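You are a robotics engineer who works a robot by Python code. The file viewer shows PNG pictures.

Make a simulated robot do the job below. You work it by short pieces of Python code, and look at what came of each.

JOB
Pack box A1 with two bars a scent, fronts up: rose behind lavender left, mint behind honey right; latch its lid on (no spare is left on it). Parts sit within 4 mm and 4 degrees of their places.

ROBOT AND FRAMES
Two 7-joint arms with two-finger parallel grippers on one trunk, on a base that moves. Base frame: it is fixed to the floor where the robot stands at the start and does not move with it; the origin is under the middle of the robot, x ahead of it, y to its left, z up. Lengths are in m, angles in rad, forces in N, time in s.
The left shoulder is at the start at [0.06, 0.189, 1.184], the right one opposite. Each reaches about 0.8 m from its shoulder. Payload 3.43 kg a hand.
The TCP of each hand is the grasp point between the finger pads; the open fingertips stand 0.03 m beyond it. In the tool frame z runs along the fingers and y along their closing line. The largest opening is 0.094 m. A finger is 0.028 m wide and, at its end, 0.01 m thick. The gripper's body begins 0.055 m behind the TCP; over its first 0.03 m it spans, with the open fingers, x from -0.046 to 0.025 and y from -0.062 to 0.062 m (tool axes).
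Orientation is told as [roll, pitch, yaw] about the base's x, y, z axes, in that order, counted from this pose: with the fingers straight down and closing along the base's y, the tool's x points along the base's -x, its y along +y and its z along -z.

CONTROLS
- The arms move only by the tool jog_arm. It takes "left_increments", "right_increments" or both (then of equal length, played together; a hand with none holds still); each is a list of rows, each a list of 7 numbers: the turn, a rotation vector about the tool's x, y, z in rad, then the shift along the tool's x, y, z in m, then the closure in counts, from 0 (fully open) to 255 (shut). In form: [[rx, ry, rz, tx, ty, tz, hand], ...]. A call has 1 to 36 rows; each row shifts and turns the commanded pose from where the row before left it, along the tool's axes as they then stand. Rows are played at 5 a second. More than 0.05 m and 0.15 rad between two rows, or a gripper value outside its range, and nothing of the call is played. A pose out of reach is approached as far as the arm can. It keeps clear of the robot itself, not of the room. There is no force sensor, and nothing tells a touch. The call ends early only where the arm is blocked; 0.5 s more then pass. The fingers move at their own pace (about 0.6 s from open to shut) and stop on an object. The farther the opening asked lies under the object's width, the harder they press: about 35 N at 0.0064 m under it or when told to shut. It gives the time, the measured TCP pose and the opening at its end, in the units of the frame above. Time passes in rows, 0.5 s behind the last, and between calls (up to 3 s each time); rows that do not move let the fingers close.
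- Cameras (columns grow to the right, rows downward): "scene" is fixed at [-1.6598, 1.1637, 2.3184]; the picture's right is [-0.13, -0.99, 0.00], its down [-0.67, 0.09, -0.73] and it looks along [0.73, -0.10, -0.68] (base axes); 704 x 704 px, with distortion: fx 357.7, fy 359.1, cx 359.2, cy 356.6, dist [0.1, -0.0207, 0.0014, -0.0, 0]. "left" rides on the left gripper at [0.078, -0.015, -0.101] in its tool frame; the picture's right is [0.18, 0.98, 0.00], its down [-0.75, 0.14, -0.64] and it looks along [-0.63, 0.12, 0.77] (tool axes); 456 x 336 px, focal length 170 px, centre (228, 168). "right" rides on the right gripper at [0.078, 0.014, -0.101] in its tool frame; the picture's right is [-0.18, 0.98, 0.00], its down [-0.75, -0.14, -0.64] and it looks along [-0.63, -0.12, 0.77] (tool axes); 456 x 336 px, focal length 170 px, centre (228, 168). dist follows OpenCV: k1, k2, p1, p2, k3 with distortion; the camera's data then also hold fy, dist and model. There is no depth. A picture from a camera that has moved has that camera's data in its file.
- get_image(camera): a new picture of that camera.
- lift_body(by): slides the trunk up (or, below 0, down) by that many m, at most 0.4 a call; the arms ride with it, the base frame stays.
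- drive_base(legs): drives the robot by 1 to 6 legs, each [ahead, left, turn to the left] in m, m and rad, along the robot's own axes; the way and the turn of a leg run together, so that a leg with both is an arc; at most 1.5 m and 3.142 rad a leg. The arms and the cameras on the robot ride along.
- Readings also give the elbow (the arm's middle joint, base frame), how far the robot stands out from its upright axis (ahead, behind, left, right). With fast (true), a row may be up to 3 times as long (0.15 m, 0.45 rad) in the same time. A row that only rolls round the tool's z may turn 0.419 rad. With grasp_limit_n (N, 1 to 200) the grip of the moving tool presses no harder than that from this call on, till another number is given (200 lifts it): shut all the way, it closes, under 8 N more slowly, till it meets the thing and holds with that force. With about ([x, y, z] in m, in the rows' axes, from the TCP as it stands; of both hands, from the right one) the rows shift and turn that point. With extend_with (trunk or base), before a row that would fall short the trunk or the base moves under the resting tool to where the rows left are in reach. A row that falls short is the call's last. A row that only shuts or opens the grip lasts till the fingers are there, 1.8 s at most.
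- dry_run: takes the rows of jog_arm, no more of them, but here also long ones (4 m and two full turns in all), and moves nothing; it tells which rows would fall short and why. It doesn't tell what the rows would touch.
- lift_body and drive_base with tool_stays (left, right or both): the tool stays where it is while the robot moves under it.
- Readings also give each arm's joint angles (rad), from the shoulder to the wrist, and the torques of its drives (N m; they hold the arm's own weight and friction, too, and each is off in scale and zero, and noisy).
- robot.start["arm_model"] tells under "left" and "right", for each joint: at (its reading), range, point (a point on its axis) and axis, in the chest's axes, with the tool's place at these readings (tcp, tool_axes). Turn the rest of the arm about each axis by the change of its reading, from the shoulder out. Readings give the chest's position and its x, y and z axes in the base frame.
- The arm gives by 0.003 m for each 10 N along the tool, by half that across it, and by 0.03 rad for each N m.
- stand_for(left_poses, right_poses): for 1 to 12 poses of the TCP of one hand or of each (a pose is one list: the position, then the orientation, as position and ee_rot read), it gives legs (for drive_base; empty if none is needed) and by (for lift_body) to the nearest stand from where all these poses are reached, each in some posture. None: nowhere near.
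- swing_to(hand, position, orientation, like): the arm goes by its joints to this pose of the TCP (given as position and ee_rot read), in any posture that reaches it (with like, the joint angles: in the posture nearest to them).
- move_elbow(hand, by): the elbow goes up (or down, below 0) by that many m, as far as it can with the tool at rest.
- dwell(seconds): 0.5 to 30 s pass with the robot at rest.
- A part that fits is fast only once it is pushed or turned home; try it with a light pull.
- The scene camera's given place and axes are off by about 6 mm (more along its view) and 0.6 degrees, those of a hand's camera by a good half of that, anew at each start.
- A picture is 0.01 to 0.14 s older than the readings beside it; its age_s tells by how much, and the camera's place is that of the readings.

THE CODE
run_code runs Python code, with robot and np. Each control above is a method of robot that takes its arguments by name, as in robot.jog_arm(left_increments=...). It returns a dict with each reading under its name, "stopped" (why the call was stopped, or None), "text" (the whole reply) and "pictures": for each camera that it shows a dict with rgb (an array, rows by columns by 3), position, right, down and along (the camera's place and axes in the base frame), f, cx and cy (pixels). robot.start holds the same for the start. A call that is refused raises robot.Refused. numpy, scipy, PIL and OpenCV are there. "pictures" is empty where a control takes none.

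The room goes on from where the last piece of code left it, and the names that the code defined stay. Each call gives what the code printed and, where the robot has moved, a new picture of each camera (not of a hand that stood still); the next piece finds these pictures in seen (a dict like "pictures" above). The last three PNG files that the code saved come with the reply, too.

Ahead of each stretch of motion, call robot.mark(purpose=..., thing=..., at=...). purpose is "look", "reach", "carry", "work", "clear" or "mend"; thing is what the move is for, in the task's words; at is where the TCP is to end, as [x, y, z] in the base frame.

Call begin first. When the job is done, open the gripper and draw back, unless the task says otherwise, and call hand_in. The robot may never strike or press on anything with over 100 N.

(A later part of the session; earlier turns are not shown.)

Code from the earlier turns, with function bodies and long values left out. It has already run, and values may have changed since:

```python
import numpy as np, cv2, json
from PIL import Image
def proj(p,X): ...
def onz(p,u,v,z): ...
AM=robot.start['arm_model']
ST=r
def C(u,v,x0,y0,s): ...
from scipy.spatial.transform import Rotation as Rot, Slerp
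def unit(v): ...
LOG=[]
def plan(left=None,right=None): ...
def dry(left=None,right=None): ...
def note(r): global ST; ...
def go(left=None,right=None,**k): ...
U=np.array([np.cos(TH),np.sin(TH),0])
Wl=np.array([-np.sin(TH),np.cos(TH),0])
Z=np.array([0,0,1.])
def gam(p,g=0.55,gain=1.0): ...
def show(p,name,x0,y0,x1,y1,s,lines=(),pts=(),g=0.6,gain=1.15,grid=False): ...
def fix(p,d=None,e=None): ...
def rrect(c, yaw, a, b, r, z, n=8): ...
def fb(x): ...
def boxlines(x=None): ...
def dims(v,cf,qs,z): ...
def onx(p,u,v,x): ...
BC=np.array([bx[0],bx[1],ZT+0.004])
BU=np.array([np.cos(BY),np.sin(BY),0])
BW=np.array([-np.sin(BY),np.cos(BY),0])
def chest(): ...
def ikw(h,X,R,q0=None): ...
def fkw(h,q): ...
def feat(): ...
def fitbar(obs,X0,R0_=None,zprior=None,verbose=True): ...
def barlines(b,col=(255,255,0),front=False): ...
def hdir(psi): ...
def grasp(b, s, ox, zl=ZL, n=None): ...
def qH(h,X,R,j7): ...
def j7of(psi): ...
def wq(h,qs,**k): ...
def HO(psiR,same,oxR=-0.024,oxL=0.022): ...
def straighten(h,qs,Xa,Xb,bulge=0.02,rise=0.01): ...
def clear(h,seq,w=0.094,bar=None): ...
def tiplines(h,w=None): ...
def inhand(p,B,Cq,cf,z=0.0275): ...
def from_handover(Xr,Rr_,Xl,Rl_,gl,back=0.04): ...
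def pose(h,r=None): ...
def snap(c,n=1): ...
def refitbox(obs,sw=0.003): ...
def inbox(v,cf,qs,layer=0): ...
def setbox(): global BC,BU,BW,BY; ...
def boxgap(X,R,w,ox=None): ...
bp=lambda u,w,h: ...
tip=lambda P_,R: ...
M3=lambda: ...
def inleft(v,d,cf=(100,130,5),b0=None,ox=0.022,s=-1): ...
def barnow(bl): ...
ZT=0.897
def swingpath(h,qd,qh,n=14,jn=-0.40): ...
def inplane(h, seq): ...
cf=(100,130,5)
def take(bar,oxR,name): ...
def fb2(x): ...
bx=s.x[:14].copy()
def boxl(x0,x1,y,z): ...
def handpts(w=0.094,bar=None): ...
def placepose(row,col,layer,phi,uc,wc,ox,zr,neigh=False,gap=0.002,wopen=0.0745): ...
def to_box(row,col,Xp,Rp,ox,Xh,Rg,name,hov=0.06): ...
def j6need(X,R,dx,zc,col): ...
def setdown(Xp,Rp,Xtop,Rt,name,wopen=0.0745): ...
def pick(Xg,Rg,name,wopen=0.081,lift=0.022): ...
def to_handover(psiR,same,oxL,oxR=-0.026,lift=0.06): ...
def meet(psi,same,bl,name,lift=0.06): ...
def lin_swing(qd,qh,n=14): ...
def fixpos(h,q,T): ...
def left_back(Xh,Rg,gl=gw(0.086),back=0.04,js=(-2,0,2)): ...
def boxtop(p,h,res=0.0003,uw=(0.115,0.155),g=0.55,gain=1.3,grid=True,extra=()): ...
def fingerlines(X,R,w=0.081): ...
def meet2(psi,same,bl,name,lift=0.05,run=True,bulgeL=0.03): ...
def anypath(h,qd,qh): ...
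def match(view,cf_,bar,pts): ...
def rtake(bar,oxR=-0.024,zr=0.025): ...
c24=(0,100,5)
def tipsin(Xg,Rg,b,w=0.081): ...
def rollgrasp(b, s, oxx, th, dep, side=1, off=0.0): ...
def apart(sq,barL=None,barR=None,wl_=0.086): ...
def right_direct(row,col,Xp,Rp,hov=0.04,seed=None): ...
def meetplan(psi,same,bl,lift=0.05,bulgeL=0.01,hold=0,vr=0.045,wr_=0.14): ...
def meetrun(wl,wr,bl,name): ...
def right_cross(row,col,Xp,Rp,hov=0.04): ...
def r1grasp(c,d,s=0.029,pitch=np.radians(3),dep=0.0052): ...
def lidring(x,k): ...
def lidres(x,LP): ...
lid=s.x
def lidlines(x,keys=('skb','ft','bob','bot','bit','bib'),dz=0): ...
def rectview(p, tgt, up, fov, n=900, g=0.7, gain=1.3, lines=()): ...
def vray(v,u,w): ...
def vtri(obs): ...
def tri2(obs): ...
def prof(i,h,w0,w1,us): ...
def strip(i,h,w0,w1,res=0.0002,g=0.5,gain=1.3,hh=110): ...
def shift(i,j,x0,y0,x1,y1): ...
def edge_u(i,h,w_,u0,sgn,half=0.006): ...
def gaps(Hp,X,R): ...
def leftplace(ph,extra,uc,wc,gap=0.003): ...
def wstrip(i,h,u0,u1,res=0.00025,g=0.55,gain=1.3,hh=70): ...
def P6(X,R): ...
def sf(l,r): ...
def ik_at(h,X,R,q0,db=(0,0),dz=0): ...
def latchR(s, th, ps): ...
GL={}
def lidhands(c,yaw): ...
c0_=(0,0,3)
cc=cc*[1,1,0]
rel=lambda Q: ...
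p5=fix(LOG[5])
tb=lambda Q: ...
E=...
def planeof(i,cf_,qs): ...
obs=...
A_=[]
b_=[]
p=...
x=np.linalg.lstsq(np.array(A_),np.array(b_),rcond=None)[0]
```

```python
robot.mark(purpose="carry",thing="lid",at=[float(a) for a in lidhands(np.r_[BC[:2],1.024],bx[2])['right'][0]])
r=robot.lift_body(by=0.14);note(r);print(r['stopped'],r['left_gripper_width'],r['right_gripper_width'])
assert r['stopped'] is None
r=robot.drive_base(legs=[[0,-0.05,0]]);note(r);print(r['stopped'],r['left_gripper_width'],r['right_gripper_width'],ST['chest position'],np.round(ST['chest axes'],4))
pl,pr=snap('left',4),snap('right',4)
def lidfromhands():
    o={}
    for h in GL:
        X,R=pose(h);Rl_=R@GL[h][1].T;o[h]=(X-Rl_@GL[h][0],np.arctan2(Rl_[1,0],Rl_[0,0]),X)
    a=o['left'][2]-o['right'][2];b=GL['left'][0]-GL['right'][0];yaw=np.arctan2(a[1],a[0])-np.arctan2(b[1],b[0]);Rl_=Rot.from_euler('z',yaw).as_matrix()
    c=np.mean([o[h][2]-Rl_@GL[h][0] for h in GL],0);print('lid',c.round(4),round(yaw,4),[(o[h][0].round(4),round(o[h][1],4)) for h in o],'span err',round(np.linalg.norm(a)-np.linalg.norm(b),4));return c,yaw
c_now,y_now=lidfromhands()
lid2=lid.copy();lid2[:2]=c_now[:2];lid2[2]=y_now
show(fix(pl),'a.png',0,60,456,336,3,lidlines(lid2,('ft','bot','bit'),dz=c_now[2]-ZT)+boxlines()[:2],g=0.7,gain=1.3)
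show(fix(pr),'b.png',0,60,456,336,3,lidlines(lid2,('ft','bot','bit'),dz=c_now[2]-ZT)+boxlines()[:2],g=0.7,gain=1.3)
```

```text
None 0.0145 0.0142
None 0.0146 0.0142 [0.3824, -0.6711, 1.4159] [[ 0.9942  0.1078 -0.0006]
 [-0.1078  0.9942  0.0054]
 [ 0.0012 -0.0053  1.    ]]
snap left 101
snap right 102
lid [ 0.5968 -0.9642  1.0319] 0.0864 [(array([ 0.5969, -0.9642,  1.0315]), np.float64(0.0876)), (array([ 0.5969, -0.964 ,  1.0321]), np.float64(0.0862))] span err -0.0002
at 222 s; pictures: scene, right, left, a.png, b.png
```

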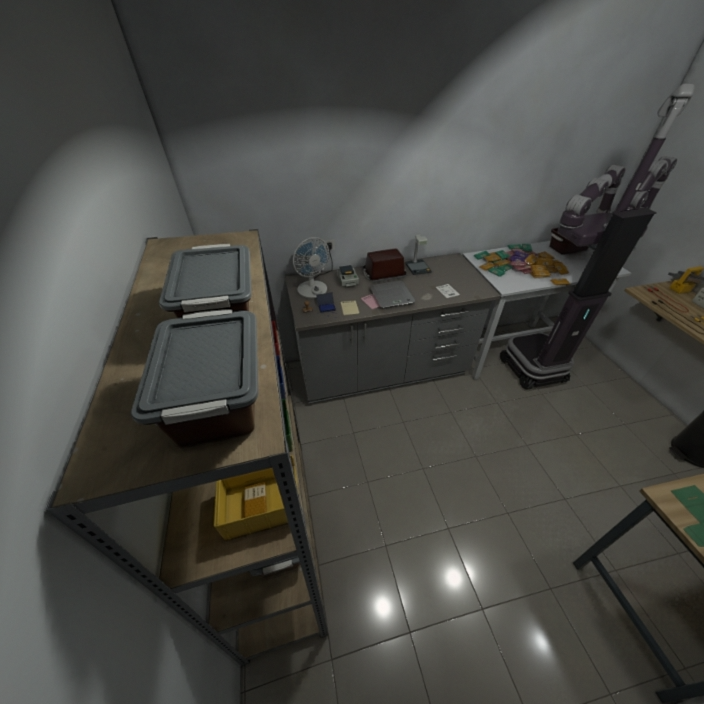

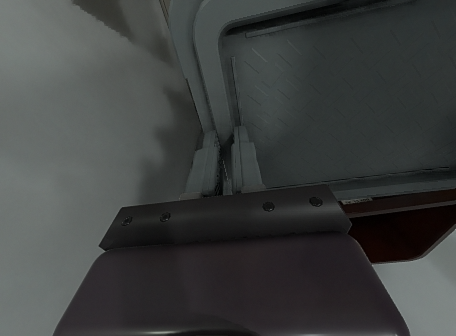

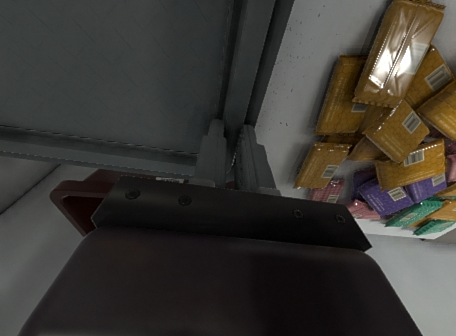

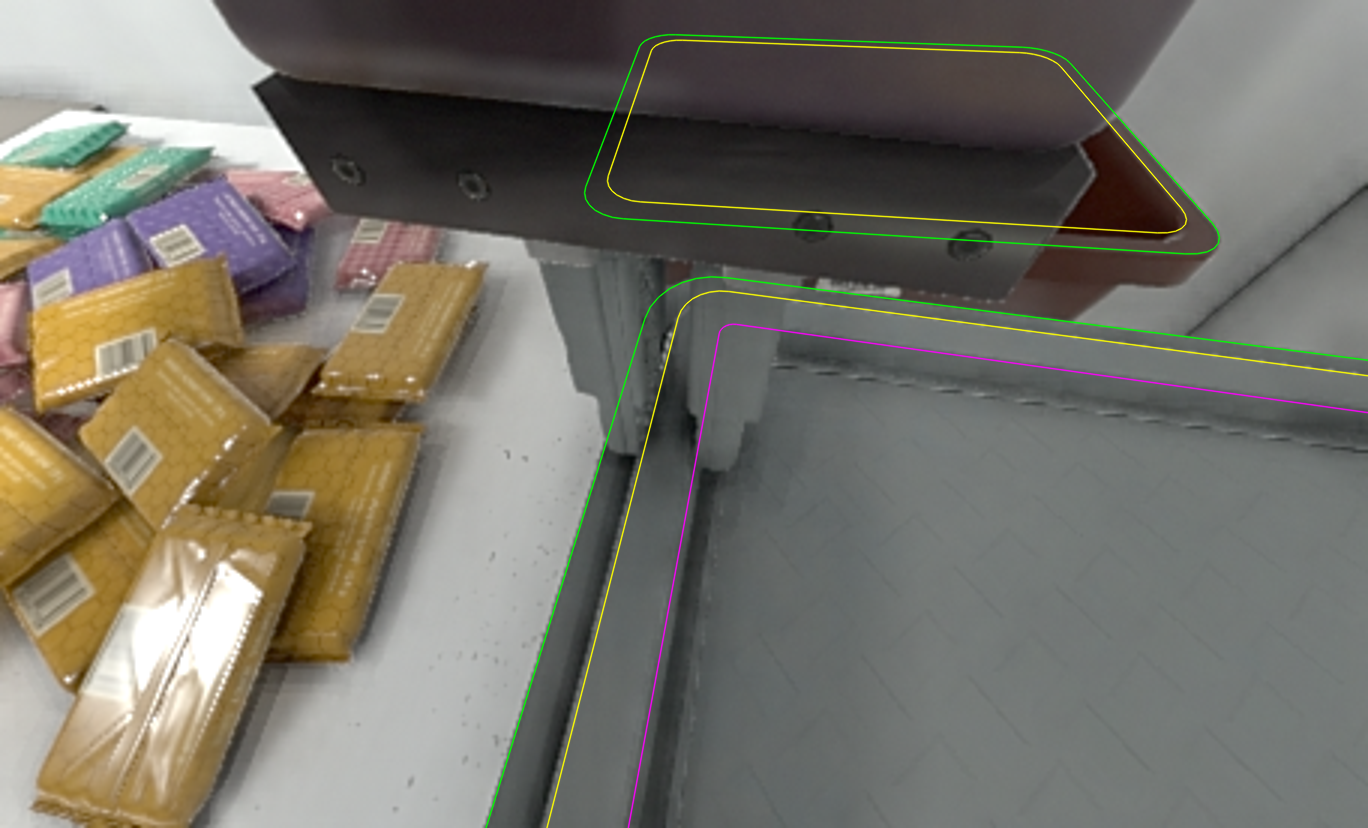

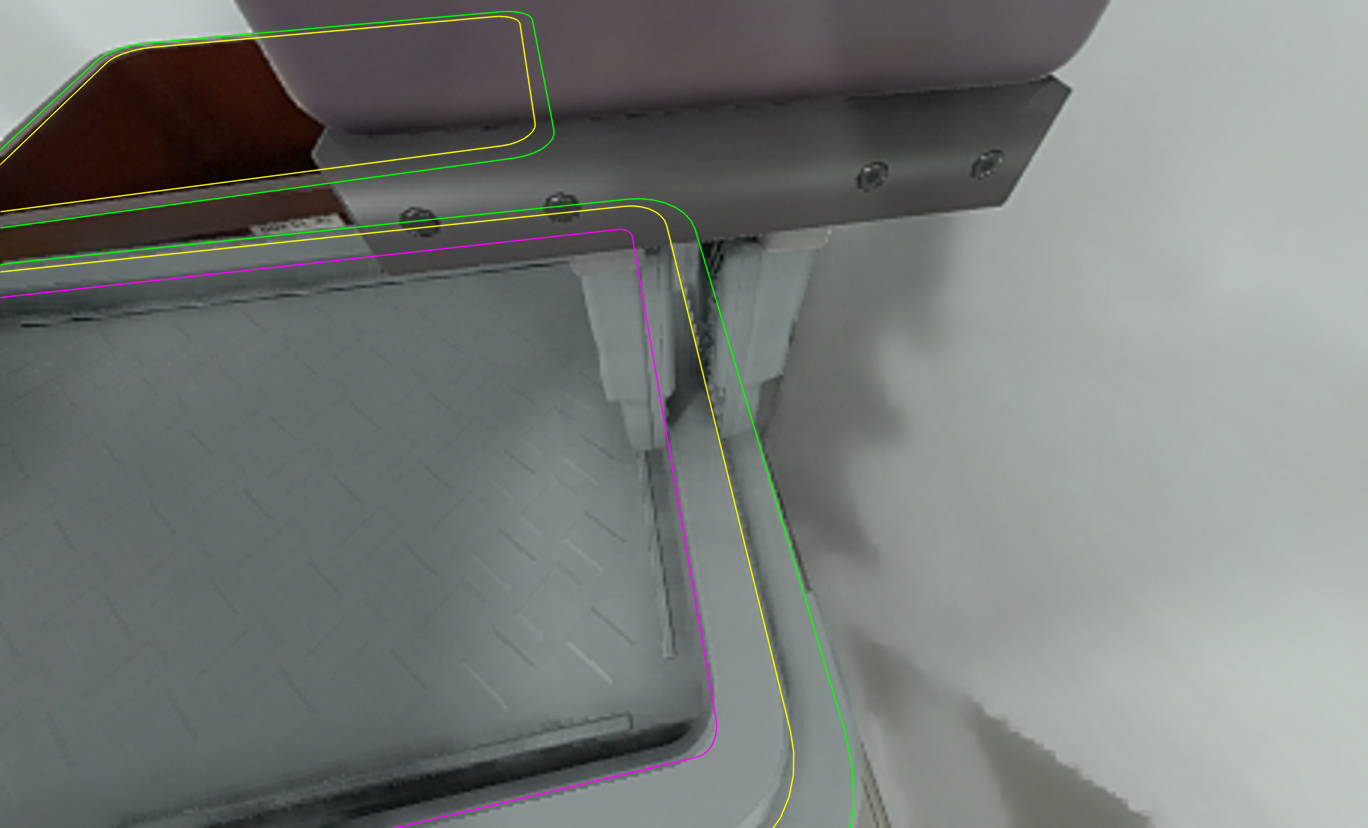

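```python
import inspect
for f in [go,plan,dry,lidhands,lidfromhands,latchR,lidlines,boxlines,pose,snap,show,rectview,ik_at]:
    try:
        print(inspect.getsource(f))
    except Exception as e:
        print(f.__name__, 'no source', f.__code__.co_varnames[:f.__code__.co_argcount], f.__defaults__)
print(ST.keys())
print(lidfromhands())
print(bx, BC, lid)
```

```text
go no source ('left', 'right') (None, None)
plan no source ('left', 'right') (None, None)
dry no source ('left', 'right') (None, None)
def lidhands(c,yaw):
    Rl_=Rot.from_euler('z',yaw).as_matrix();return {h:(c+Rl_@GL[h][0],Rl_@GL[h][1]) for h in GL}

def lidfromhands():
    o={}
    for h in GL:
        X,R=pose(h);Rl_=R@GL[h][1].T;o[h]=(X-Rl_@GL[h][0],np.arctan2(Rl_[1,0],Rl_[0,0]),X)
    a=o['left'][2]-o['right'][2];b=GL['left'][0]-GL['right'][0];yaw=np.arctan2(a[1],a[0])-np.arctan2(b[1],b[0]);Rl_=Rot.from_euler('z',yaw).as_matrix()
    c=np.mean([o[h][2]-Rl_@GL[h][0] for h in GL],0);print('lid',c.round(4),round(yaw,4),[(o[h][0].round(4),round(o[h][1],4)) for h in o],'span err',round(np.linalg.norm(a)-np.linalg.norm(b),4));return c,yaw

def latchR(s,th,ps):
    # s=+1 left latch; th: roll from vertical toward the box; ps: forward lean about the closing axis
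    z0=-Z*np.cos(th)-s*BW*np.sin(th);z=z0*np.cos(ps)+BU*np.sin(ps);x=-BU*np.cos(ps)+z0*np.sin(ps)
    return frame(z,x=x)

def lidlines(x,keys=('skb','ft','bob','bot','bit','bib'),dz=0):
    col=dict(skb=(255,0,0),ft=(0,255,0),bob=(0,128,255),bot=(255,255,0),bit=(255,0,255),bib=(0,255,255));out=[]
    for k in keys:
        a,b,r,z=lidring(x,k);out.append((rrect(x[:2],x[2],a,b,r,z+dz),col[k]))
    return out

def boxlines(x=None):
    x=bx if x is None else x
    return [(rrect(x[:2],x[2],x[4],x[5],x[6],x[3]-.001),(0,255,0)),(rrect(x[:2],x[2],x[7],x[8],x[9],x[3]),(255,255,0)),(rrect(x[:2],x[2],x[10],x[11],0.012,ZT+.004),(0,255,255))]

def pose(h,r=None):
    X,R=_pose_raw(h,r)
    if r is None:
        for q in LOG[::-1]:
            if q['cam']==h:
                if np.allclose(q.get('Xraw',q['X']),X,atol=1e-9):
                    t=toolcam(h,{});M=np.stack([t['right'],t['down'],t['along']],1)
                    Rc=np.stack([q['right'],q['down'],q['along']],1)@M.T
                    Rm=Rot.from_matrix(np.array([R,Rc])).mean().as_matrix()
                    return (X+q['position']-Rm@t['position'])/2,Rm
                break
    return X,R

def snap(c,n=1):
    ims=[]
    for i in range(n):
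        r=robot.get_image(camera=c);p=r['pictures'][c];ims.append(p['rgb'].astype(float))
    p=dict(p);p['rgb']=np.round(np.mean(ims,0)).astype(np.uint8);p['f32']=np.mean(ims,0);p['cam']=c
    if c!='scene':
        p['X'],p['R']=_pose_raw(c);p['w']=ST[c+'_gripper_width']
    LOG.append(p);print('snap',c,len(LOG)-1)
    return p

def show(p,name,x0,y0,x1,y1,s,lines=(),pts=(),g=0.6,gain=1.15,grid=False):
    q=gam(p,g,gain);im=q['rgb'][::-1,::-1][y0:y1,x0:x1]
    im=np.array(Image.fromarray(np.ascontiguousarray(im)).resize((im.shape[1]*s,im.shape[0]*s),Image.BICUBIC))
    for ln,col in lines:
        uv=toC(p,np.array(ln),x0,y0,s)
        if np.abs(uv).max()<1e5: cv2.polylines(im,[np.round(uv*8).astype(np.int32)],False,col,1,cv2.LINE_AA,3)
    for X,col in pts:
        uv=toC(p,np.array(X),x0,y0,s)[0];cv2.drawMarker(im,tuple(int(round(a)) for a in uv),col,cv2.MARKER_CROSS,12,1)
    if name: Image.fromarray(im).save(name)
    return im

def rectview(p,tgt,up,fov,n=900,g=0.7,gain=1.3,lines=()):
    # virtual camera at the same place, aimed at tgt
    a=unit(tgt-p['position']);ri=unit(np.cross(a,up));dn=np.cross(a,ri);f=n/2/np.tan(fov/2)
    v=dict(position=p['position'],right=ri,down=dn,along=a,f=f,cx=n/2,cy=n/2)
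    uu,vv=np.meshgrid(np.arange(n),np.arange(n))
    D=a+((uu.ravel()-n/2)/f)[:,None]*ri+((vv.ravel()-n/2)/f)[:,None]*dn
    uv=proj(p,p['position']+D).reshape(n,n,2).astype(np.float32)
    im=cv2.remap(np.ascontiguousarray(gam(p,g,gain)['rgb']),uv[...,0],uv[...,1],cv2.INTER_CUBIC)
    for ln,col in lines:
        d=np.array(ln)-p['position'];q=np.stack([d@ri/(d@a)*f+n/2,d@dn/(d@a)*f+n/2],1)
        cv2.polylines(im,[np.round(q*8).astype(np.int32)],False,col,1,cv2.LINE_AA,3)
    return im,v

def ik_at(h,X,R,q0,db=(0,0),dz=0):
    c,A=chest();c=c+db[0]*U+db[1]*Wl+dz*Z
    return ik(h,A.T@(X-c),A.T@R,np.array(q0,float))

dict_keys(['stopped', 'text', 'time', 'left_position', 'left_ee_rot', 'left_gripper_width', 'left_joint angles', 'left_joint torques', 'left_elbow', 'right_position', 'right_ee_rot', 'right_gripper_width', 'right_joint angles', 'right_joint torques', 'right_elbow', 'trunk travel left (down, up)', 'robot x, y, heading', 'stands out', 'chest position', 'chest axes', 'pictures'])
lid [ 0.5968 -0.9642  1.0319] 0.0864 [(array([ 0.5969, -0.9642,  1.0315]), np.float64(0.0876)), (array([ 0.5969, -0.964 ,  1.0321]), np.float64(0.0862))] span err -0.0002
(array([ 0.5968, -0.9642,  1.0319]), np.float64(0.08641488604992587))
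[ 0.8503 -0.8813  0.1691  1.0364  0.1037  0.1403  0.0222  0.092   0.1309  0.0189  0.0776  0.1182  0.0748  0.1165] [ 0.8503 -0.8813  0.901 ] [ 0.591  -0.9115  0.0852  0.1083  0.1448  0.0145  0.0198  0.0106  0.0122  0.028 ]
at 222 s; pictures: none, as the robot has not moved
```

```python
print(ST['text'])
import dis
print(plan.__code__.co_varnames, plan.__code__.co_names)
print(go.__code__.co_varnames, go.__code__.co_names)
for nm in ['rowsfor','mkrows','path','_rows','traj']:
    print(nm, nm in globals())
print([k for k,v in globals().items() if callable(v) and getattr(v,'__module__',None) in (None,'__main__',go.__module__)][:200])
for i in (101,102):
    print(LOG[i]['cam'])
show(LOG[101],'a.png',0,0,456,336,2,lines=boxlines())
show(LOG[102],'b.png',0,0,456,336,2,lines=boxlines())
```

```text
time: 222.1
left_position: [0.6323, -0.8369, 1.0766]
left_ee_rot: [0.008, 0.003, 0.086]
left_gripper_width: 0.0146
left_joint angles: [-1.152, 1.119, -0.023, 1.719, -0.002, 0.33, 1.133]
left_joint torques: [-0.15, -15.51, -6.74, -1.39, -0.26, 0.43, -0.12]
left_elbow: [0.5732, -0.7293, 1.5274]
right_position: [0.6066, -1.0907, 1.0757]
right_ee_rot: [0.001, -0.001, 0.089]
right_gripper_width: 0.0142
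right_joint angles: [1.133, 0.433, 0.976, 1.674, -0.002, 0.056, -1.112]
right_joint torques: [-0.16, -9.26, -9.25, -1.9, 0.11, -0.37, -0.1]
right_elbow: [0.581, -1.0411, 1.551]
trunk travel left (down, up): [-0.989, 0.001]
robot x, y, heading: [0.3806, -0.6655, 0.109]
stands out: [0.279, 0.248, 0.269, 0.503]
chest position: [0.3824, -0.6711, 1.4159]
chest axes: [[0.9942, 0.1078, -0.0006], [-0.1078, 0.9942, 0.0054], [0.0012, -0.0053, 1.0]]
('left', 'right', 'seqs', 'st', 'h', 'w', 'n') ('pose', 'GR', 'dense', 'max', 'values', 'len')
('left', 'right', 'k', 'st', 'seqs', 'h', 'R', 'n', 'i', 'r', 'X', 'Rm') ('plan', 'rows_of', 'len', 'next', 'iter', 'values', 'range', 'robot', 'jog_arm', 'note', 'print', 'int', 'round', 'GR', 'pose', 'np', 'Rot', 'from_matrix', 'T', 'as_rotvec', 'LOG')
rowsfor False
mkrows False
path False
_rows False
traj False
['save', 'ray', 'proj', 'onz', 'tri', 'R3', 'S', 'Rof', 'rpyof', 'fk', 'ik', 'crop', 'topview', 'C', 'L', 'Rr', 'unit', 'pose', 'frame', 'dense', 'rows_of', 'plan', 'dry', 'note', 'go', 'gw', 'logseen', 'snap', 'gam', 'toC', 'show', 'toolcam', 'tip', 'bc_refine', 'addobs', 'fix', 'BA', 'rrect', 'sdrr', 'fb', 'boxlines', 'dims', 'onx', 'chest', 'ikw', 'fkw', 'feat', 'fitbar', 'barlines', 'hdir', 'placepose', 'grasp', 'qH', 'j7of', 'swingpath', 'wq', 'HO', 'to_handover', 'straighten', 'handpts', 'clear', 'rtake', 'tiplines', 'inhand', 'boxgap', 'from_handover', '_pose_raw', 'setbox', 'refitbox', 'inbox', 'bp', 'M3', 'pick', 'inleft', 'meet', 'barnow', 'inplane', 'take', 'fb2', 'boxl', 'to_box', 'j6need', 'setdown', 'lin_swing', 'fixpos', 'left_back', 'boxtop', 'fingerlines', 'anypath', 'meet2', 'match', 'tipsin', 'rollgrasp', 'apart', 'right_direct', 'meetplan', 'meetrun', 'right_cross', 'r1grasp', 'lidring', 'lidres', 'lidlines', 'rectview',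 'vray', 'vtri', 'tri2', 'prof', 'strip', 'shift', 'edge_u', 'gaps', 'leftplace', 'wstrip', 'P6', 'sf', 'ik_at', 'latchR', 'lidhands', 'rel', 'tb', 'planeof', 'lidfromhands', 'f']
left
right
at 222 s; pictures: a.png, b.png
```

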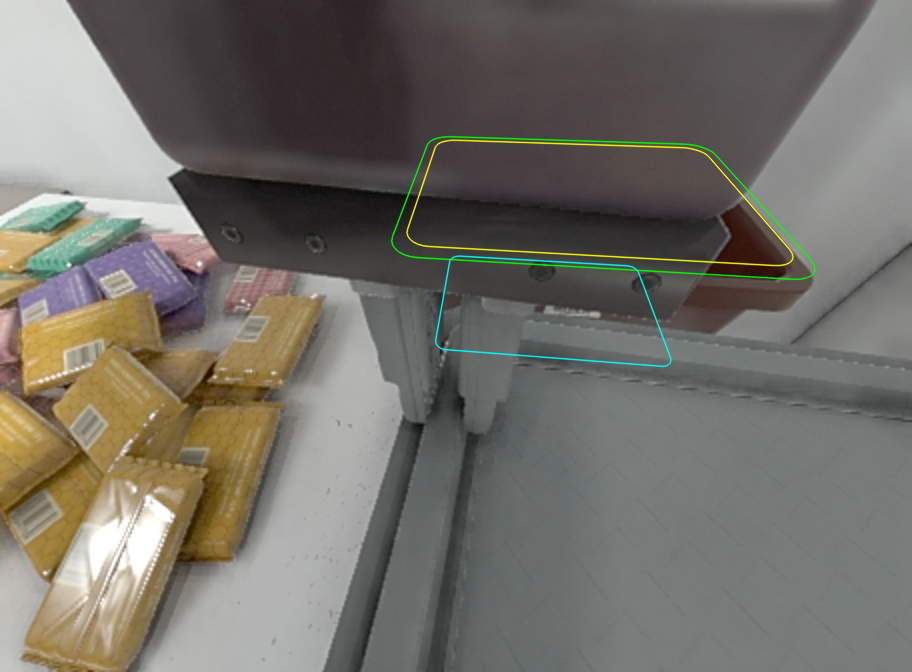

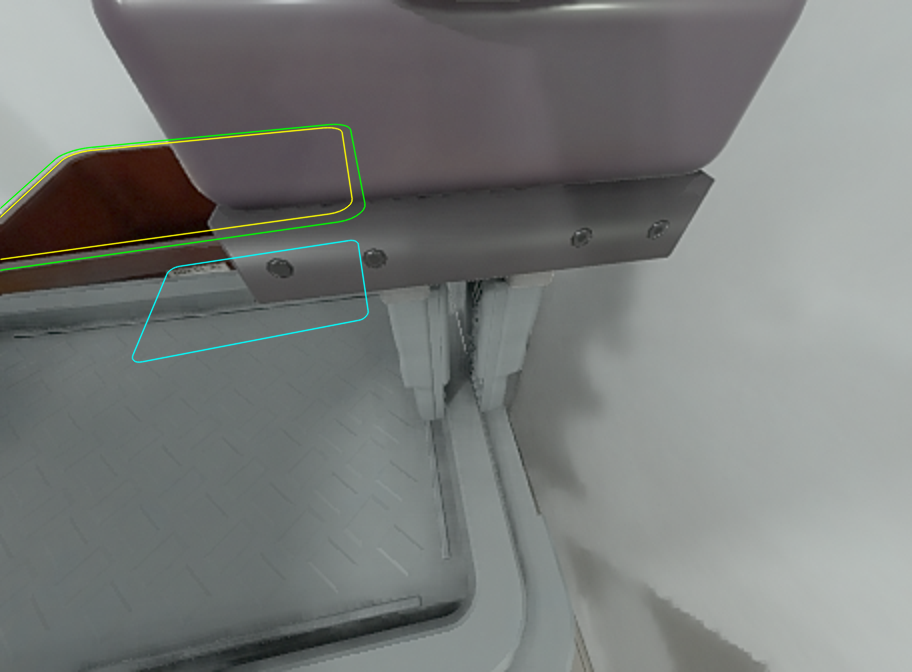

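```python
c0,y0=lidfromhands()
yB=bx[2]
cH=np.array([BC[0],BC[1],1.054])
def lidpath(pts):
    o={'left':[],'right':[]}
    for c,y,T,ex in pts:
        hh=lidhands(np.array(c),y)
        for h in o: o[h].append(dict(X=hh[h][0],R=hh[h][1],T=T,**ex))
    return o
c1=c0+np.array([0.012,0.003,0.023]); c2=c1+0.55*(cH-c1);c2[2]=1.060
PP=lidpath([(c1,y0+0.003,0.8,{}),(c2,y0+0.55*(yB-y0),1.4,{}),(cH,yB,1.4,{})])
r=dry(**PP)
print(r if not isinstance(r,dict) else r.get('text'))
st,seqs=plan(**PP)
for i in range(len(seqs['left'])):
    a=seqs['left'][i];b=seqs['right'][i]
    print(i,np.round(a[0],4),np.round(b[0],4),round(np.linalg.norm(a[0]-b[0]),4),a[2],b[2])
```

```text
lid [ 0.5968 -0.9642  1.0319] 0.0864 [(array([ 0.5969, -0.9642,  1.0315]), np.float64(0.0876)), (array([ 0.5969, -0.964 ,  1.0321]), np.float64(0.0862))] span err -0.0002
rows [10, 10]
every row is in reach
every row is in reach
0 [ 0.6365 -0.835   1.0842] [ 0.6118 -1.0887  1.083 ] 0.2549 255.0 255.0
1 [ 0.6567 -0.8283  1.0974] [ 0.6303 -1.0833  1.0959] 0.2564 255.0 255.0
2 [ 0.6908 -0.8162  1.1011] [ 0.6626 -1.0731  1.1003] 0.2584 255.0 255.0
3 [ 0.726  -0.8037  1.1025] [ 0.6968 -1.062   1.1016] 0.26 255.0 255.0
4 [ 0.762  -0.7909  1.1036] [ 0.7309 -1.051   1.1029] 0.262 255.0 255.0
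5 [ 0.7973 -0.7784  1.1028] [ 0.765  -1.04    1.1031] 0.2637 255.0 255.0
6 [ 0.8334 -0.7655  1.1007] [ 0.799  -1.029   1.1017] 0.2658 255.0 255.0
7 [ 0.8639 -0.7547  1.0989] [ 0.8338 -1.0178  1.0999] 0.2648 255.0 255.0
8 [ 0.8748 -0.7508  1.0983] [ 0.8619 -1.0087  1.0984] 0.2582 255.0 255.0
9 [ 0.8748 -0.7508  1.0983] [ 0.8715 -1.0056  1.0979] 0.2548 255.0 255.0
at 222 s; pictures: scene
```

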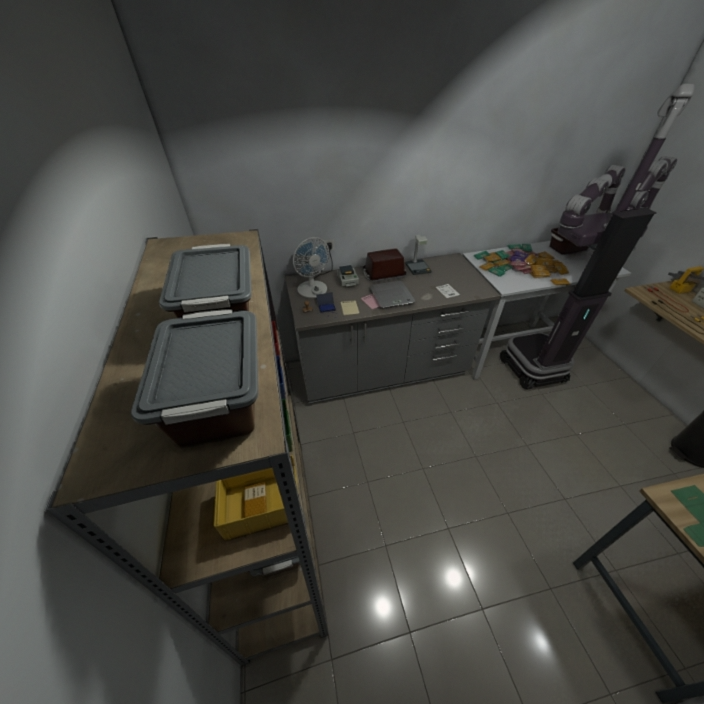

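```python
from scipy.interpolate import PchipInterpolator
def rigid_rows(c0,y0,cs,ys,g=255):
    out={}
    for h in ('left','right'):
        X0,R0=pose(h);Xp,Rp=X0,R0;rows=[]
        for c,y in zip(cs,ys):
            Q=Rot.from_euler('z',y-y0).as_matrix();X=c+Q@(X0-c0);R=Q@R0
            rows.append([*Rot.from_matrix(Rp.T@R).as_rotvec(),*(Rp.T@(X-Xp)),g]);Xp,Rp=X,R
        out[h+'_increments']=[[float(v) for v in r] for r in rows]
    return out
def run(rows,**kw):
    r=robot.jog_arm(**rows,**kw);note(r)
    print('stopped',r['stopped'])
    return r
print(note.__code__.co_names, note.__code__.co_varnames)
n=15
t=np.arange(1,n+1)/n
# horizontal progress starts after the rise has begun
sh=np.clip((t-0.10)/0.90,0,1);sh=sh*sh*(3-2*sh)
zz=PchipInterpolator([0,0.07,0.2,0.5,1],[c0[2],c0[2]+0.008,1.056,1.060,cH[2]])(t)
cs=[np.array([*(c0[:2]+s*(cH[:2]-c0[:2])),z]) for s,z in zip(sh,zz)];ys=y0+sh*(yB-y0)
for c,y in zip(cs,ys): print(c.round(4),round(y,3))
RW=rigid_rows(c0,y0,cs,ys)
print(robot.dry_run(**RW)['text'])
```

```text
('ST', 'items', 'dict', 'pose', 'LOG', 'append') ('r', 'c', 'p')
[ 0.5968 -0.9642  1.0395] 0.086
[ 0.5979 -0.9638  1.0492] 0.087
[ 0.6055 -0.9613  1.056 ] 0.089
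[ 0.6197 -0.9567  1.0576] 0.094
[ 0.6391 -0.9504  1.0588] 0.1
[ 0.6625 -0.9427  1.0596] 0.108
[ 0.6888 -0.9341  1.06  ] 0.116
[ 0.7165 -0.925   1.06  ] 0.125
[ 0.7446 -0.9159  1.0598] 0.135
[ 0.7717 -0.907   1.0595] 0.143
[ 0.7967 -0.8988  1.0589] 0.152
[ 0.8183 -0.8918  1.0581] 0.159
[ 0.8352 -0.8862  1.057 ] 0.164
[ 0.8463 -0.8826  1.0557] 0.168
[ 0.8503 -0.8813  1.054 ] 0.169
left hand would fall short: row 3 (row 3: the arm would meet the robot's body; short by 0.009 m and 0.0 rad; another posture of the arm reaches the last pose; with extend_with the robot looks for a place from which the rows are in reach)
at 222 s; pictures: scene
```

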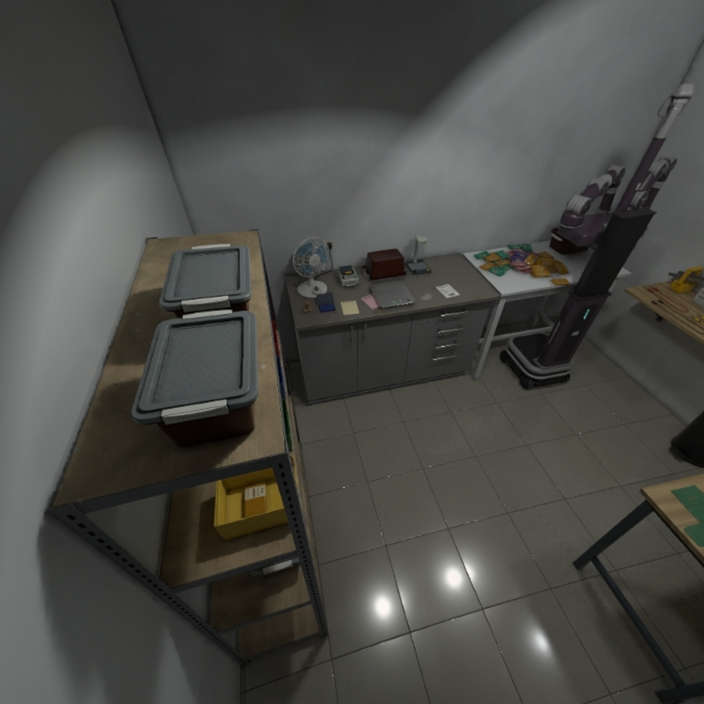

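```python
def gap(c,y):
    P=np.array(rrect(c[:2],y,0.1095,0.148,0.02,0))[:,:2];Q=np.array(rrect(bx[:2],bx[2],0.104,0.1425,0.02,0))[:,:2]
    def dn(P):
        return np.concatenate([np.linspace(P[i],P[i+1],20) for i in range(len(P)-1)])
    P=dn(P);Q=dn(Q);d=(P-bx[:2]);u=d@BU[:2];w=d@BW[:2]
    if ((abs(u)<0.10)&(abs(w)<0.138)).any(): return 0
    return np.min(np.linalg.norm(P[:,None]-Q[None],axis=2))
D=np.linalg.norm(cH[:2]-c0[:2])
dist=np.array([0.003,0.010,0.021,0.036,0.056,0.080,0.107,0.135,0.163,0.189,0.213,0.233,0.249,0.261,D])
zs=np.array([1.038,1.045,1.051,1.056,1.059,1.060,1.060,1.060,1.060,1.060,1.059,1.058,1.057,1.055,1.054])
sh=dist/D
cs=[np.array([*(c0[:2]+s*(cH[:2]-c0[:2])),z]) for s,z in zip(sh,zs)];ys=y0+sh*(yB-y0)
for c,y in zip(cs,ys): print(c.round(4),round(y,3),round(gap(c,y),4))
RW=rigid_rows(c0,y0,cs,ys)
print(robot.dry_run(**RW)['text'])
```

```text
[ 0.5997 -0.9632  1.038 ] 0.087 0.0373
[ 0.6063 -0.9611  1.045 ] 0.09 0.0306
[ 0.6168 -0.9577  1.051 ] 0.093 0.0201
[ 0.6311 -0.953   1.056 ] 0.098 0.0062
[ 0.6501 -0.9468  1.059 ] 0.104 0
[ 0.6729 -0.9393  1.06  ] 0.111 0
[ 0.6985 -0.9309  1.06  ] 0.12 0
[ 0.7252 -0.9222  1.06  ] 0.128 0
[ 0.7518 -0.9135  1.06  ] 0.137 0
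[ 0.7765 -0.9054  1.06  ] 0.145 0
[ 0.7993 -0.898   1.059 ] 0.152 0
[ 0.8183 -0.8918  1.058 ] 0.159 0
[ 0.8335 -0.8868  1.057 ] 0.164 0
[ 0.8449 -0.8831  1.055 ] 0.167 0.0002
[ 0.8503 -0.8813  1.054 ] 0.169 0.0055
every row is in reach
at 222 s; pictures: scene
```

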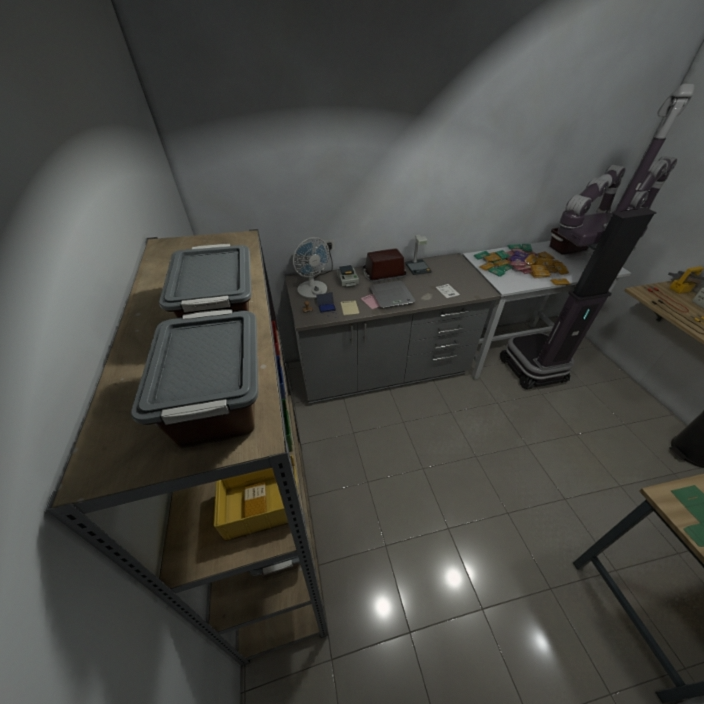

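```python
def moved(p,c,y):
    q=dict(p);Q=Rot.from_euler('z',y-y0).as_matrix()
    q['position']=c+Q@(p['position']-c0)
    for k in ('right','down','along'): q[k]=Q@p[k]
    return q
cols=[(255,0,0),(0,255,0),(0,128,255),(255,255,0),(255,0,255)]
for i,nm in ((101,'a.png'),(102,'b.png')):
    p=LOG[i];lines=[]
    for k,col in zip((5,7,9,11,14),cols):
        Q=Rot.from_euler('z',ys[k]-y0).as_matrix()
        def back(P): return c0+(np.array(P)-cs[k])@Q
        lines.append((back(boxlines()[0][0]),col))
        for s in (1,-1):
            lines.append((back([BC*[1,1,0]+u*BU+s*w*BW+z*Z for u,w,z in((-.055,.145,1.018),(-.055,.166,1.012),(.055,.166,1.012),(.055,.145,1.018))]),col))
    show(p,nm,0,0,456,336,2,lines=lines)
```

```text
at 222 s; pictures: a.png, b.png
```

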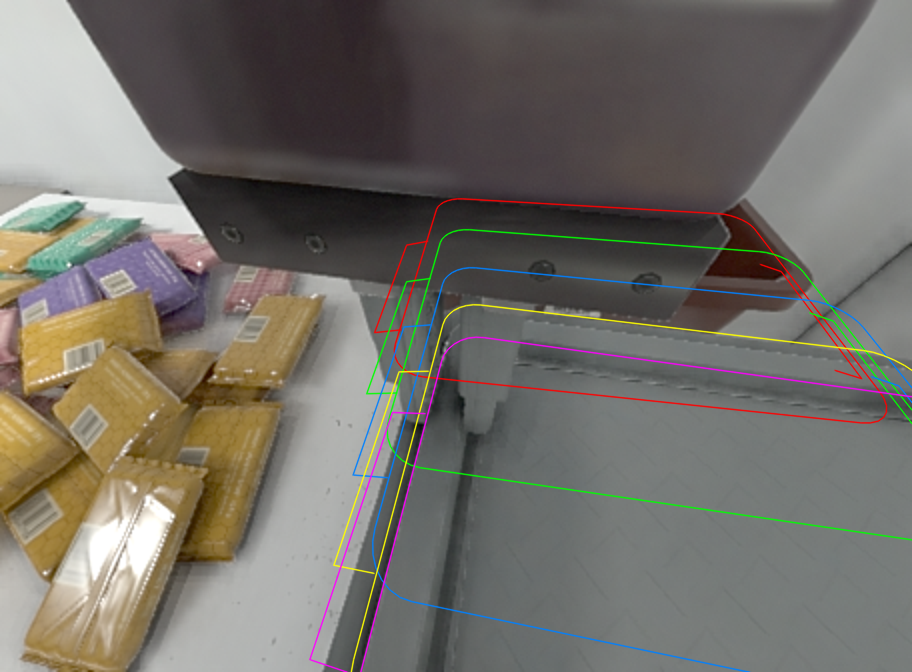

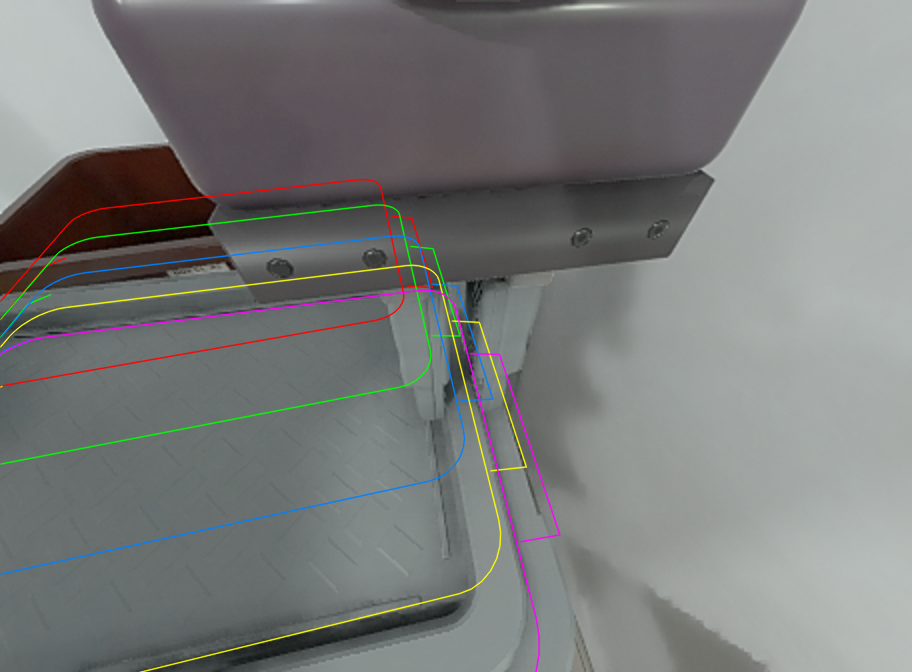

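```python
robot.mark(purpose='carry',thing='lid',at=[float(v) for v in lidhands(np.array([BC[0],BC[1],1.024]),yB)['right'][0]])
r=run(RW)
print(r['text'])
c1,y1=lidfromhands()
pl=snap('left',3);pr=snap('right',3)
def latchl(s,w1=.166,z1=1.012,hl=.055):
    return [BC*[1,1,0]+u*BU+s*w*BW+z*Z for u,w,z in((-hl,.145,1.018),(-hl,w1,z1),(hl,w1,z1),(hl,.145,1.018))]
show(pl,'a.png',100,130,300,336,4,lines=[(latchl(1),(255,0,255))])
show(pr,'b.png',150,130,350,336,4,lines=[(latchl(-1),(255,0,255))])
```

```text
stopped None
time: 225.7
left_position: [0.8745, -0.7492, 1.1004]
left_ee_rot: [0.01, -0.004, 0.166]
left_gripper_width: 0.0145
left_joint angles: [-0.663, 1.36, -0.154, 1.157, -0.014, 0.778, 0.733]
left_joint torques: [-0.56, -18.82, -10.13, -4.37, 0.19, 0.12, -0.18]
left_elbow: [0.691, -0.6323, 1.4711]
right_position: [0.8704, -1.0025, 1.0996]
right_ee_rot: [-0.004, 0.007, 0.17]
right_gripper_width: 0.0142
right_joint angles: [0.471, 0.763, 0.639, 1.22, -0.01, 0.52, -0.525]
right_joint torques: [-0.08, -12.15, -11.24, -3.53, -0.02, -0.19, -0.01]
right_elbow: [0.7144, -0.942, 1.5239]
left joints allow a turn about the tool's z of: [3.665, -2.269]
right joints allow a turn about the tool's z of: [3.491, -2.443]
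trunk travel left (down, up): [-0.989, 0.001]
robot x, y, heading: [0.3806, -0.6653, 0.109]
stands out: [0.535, 0.248, 0.278, 0.44]
chest position: [0.3848, -0.6659, 1.4165]
chest axes: [[0.9942, 0.108, -0.0021], [-0.108, 0.9942, 0.0018], [0.0023, -0.0016, 1.0]]
lid [ 0.8496 -0.8789  1.0559] 0.1657 [(array([ 0.8499, -0.8794,  1.0552]), np.float64(0.1669)), (array([ 0.849 , -0.8784,  1.0553]), np.float64(0.1676))] span err -0.0015
snap left 103
snap right 104
at 226 s; pictures: scene, right, left, a.png, b.png
```

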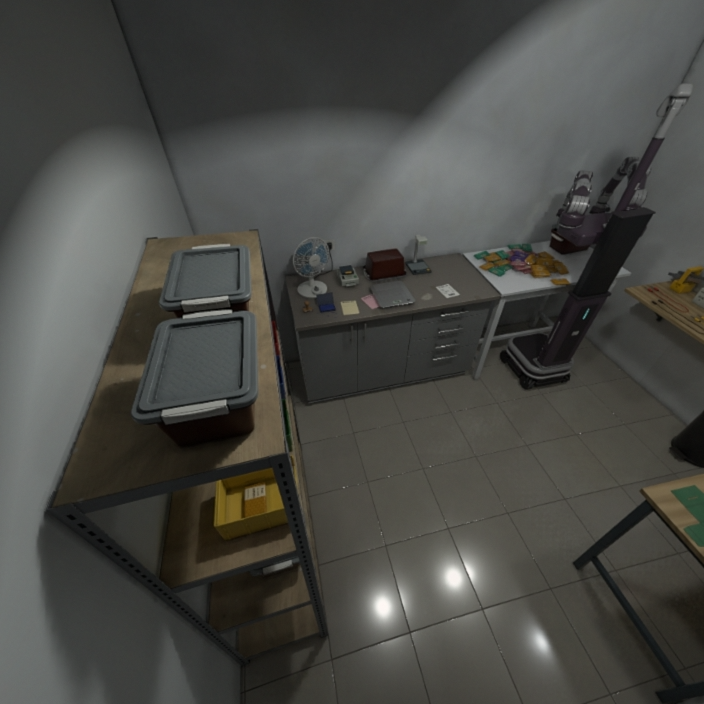

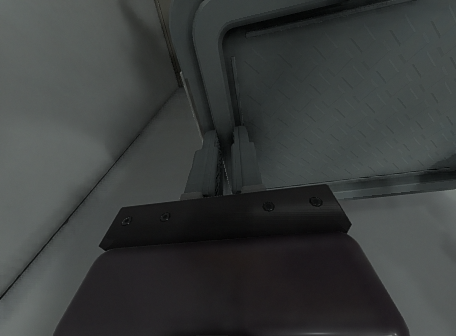

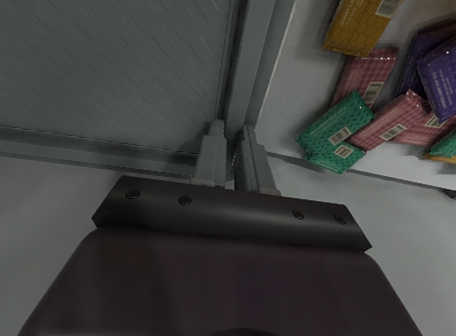

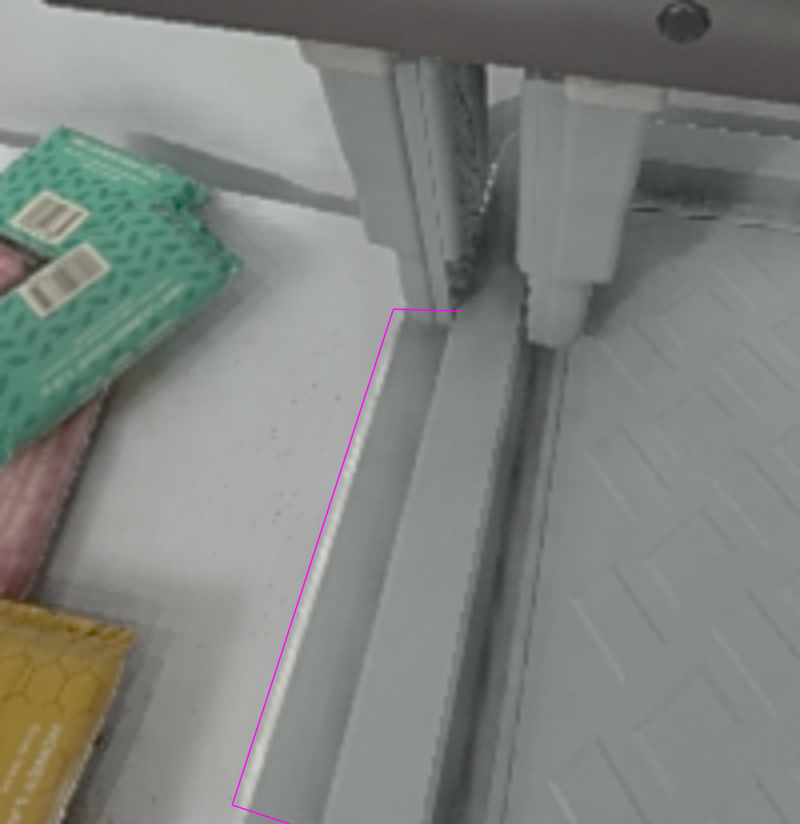

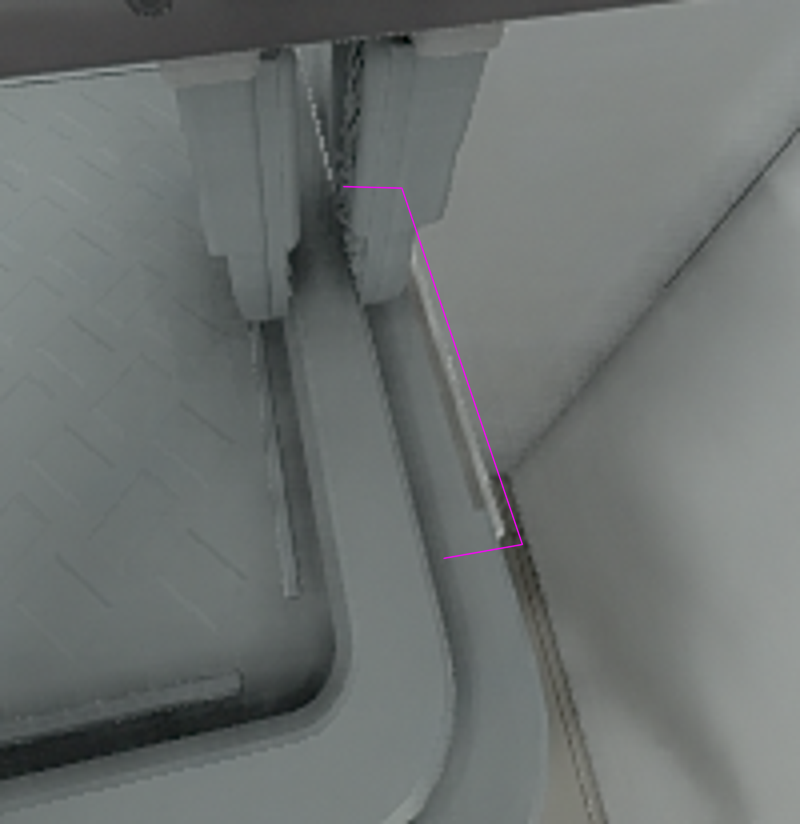

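```python
def planview(p,z,u0,u1,w0,w1,res=0.0002,g=0.6,gain=1.5):
    # picture on plane z in box axes: up=+u, left=+w
    us=np.arange(u1,u0,-res);ws=np.arange(w1,w0,-res)
    WW,UU=np.meshgrid(ws,us)
    P=BC*[1,1,0]+UU.ravel()[:,None]*BU+WW.ravel()[:,None]*BW+z*Z
    uv=proj(p,P).reshape(len(us),len(ws),2).astype(np.float32)
    im=cv2.remap(np.ascontiguousarray(gam(p,g,gain)['rgb']),uv[...,0],uv[...,1],cv2.INTER_CUBIC)
    raw=cv2.remap(np.ascontiguousarray(p.get('f32',p['rgb']).astype(np.float32)),uv[...,0],uv[...,1],cv2.INTER_CUBIC)
    return im,raw,us,ws
def ticks(im,us,ws,step=0.01):
    im=im.copy()
    for v in np.arange(-0.3,0.3,step):
        j=int(np.argmin(abs(ws-v)))
        if abs(ws[j]-v)<3e-4: cv2.line(im,(j,0),(j,10),(255,0,0),1);cv2.putText(im,'%d'%round(v*1000),(j-14,22),0,0.35,(255,0,0),1)
        i=int(np.argmin(abs(us-v)))
        if abs(us[i]-v)<3e-4: cv2.line(im,(0,i),(10,i),(255,0,0),1);cv2.putText(im,'%d'%round(v*1000),(12,i+4),0,0.35,(255,0,0),1)
    return im
zf=c1[2]+0.0145
ims=[]
for p,w0,w1 in ((LOG[103],0.12,0.18),(LOG[104],-0.18,-0.12)):
    for z in (1.012,zf):
        im,raw,us,ws=planview(p,z,-0.10,0.08,w0,w1);ims.append(ticks(im,us,ws))
Image.fromarray(np.hstack(ims)).save('a.png')
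print(LOG[103]['position'],LOG[104]['position'])
for p in (LOG[103],LOG[104]):
    d=p['position']-BC;print(d@BU,d@BW,p['position'][2])
```

```text
[ 0.7992 -0.7763  1.1993] [ 0.7933 -1.0014  1.2013]
-0.03267395008146627 0.1121043471069799 1.1993
-0.07637290024345558 -0.10879205792202915 1.2013
at 226 s; pictures: a.png
```

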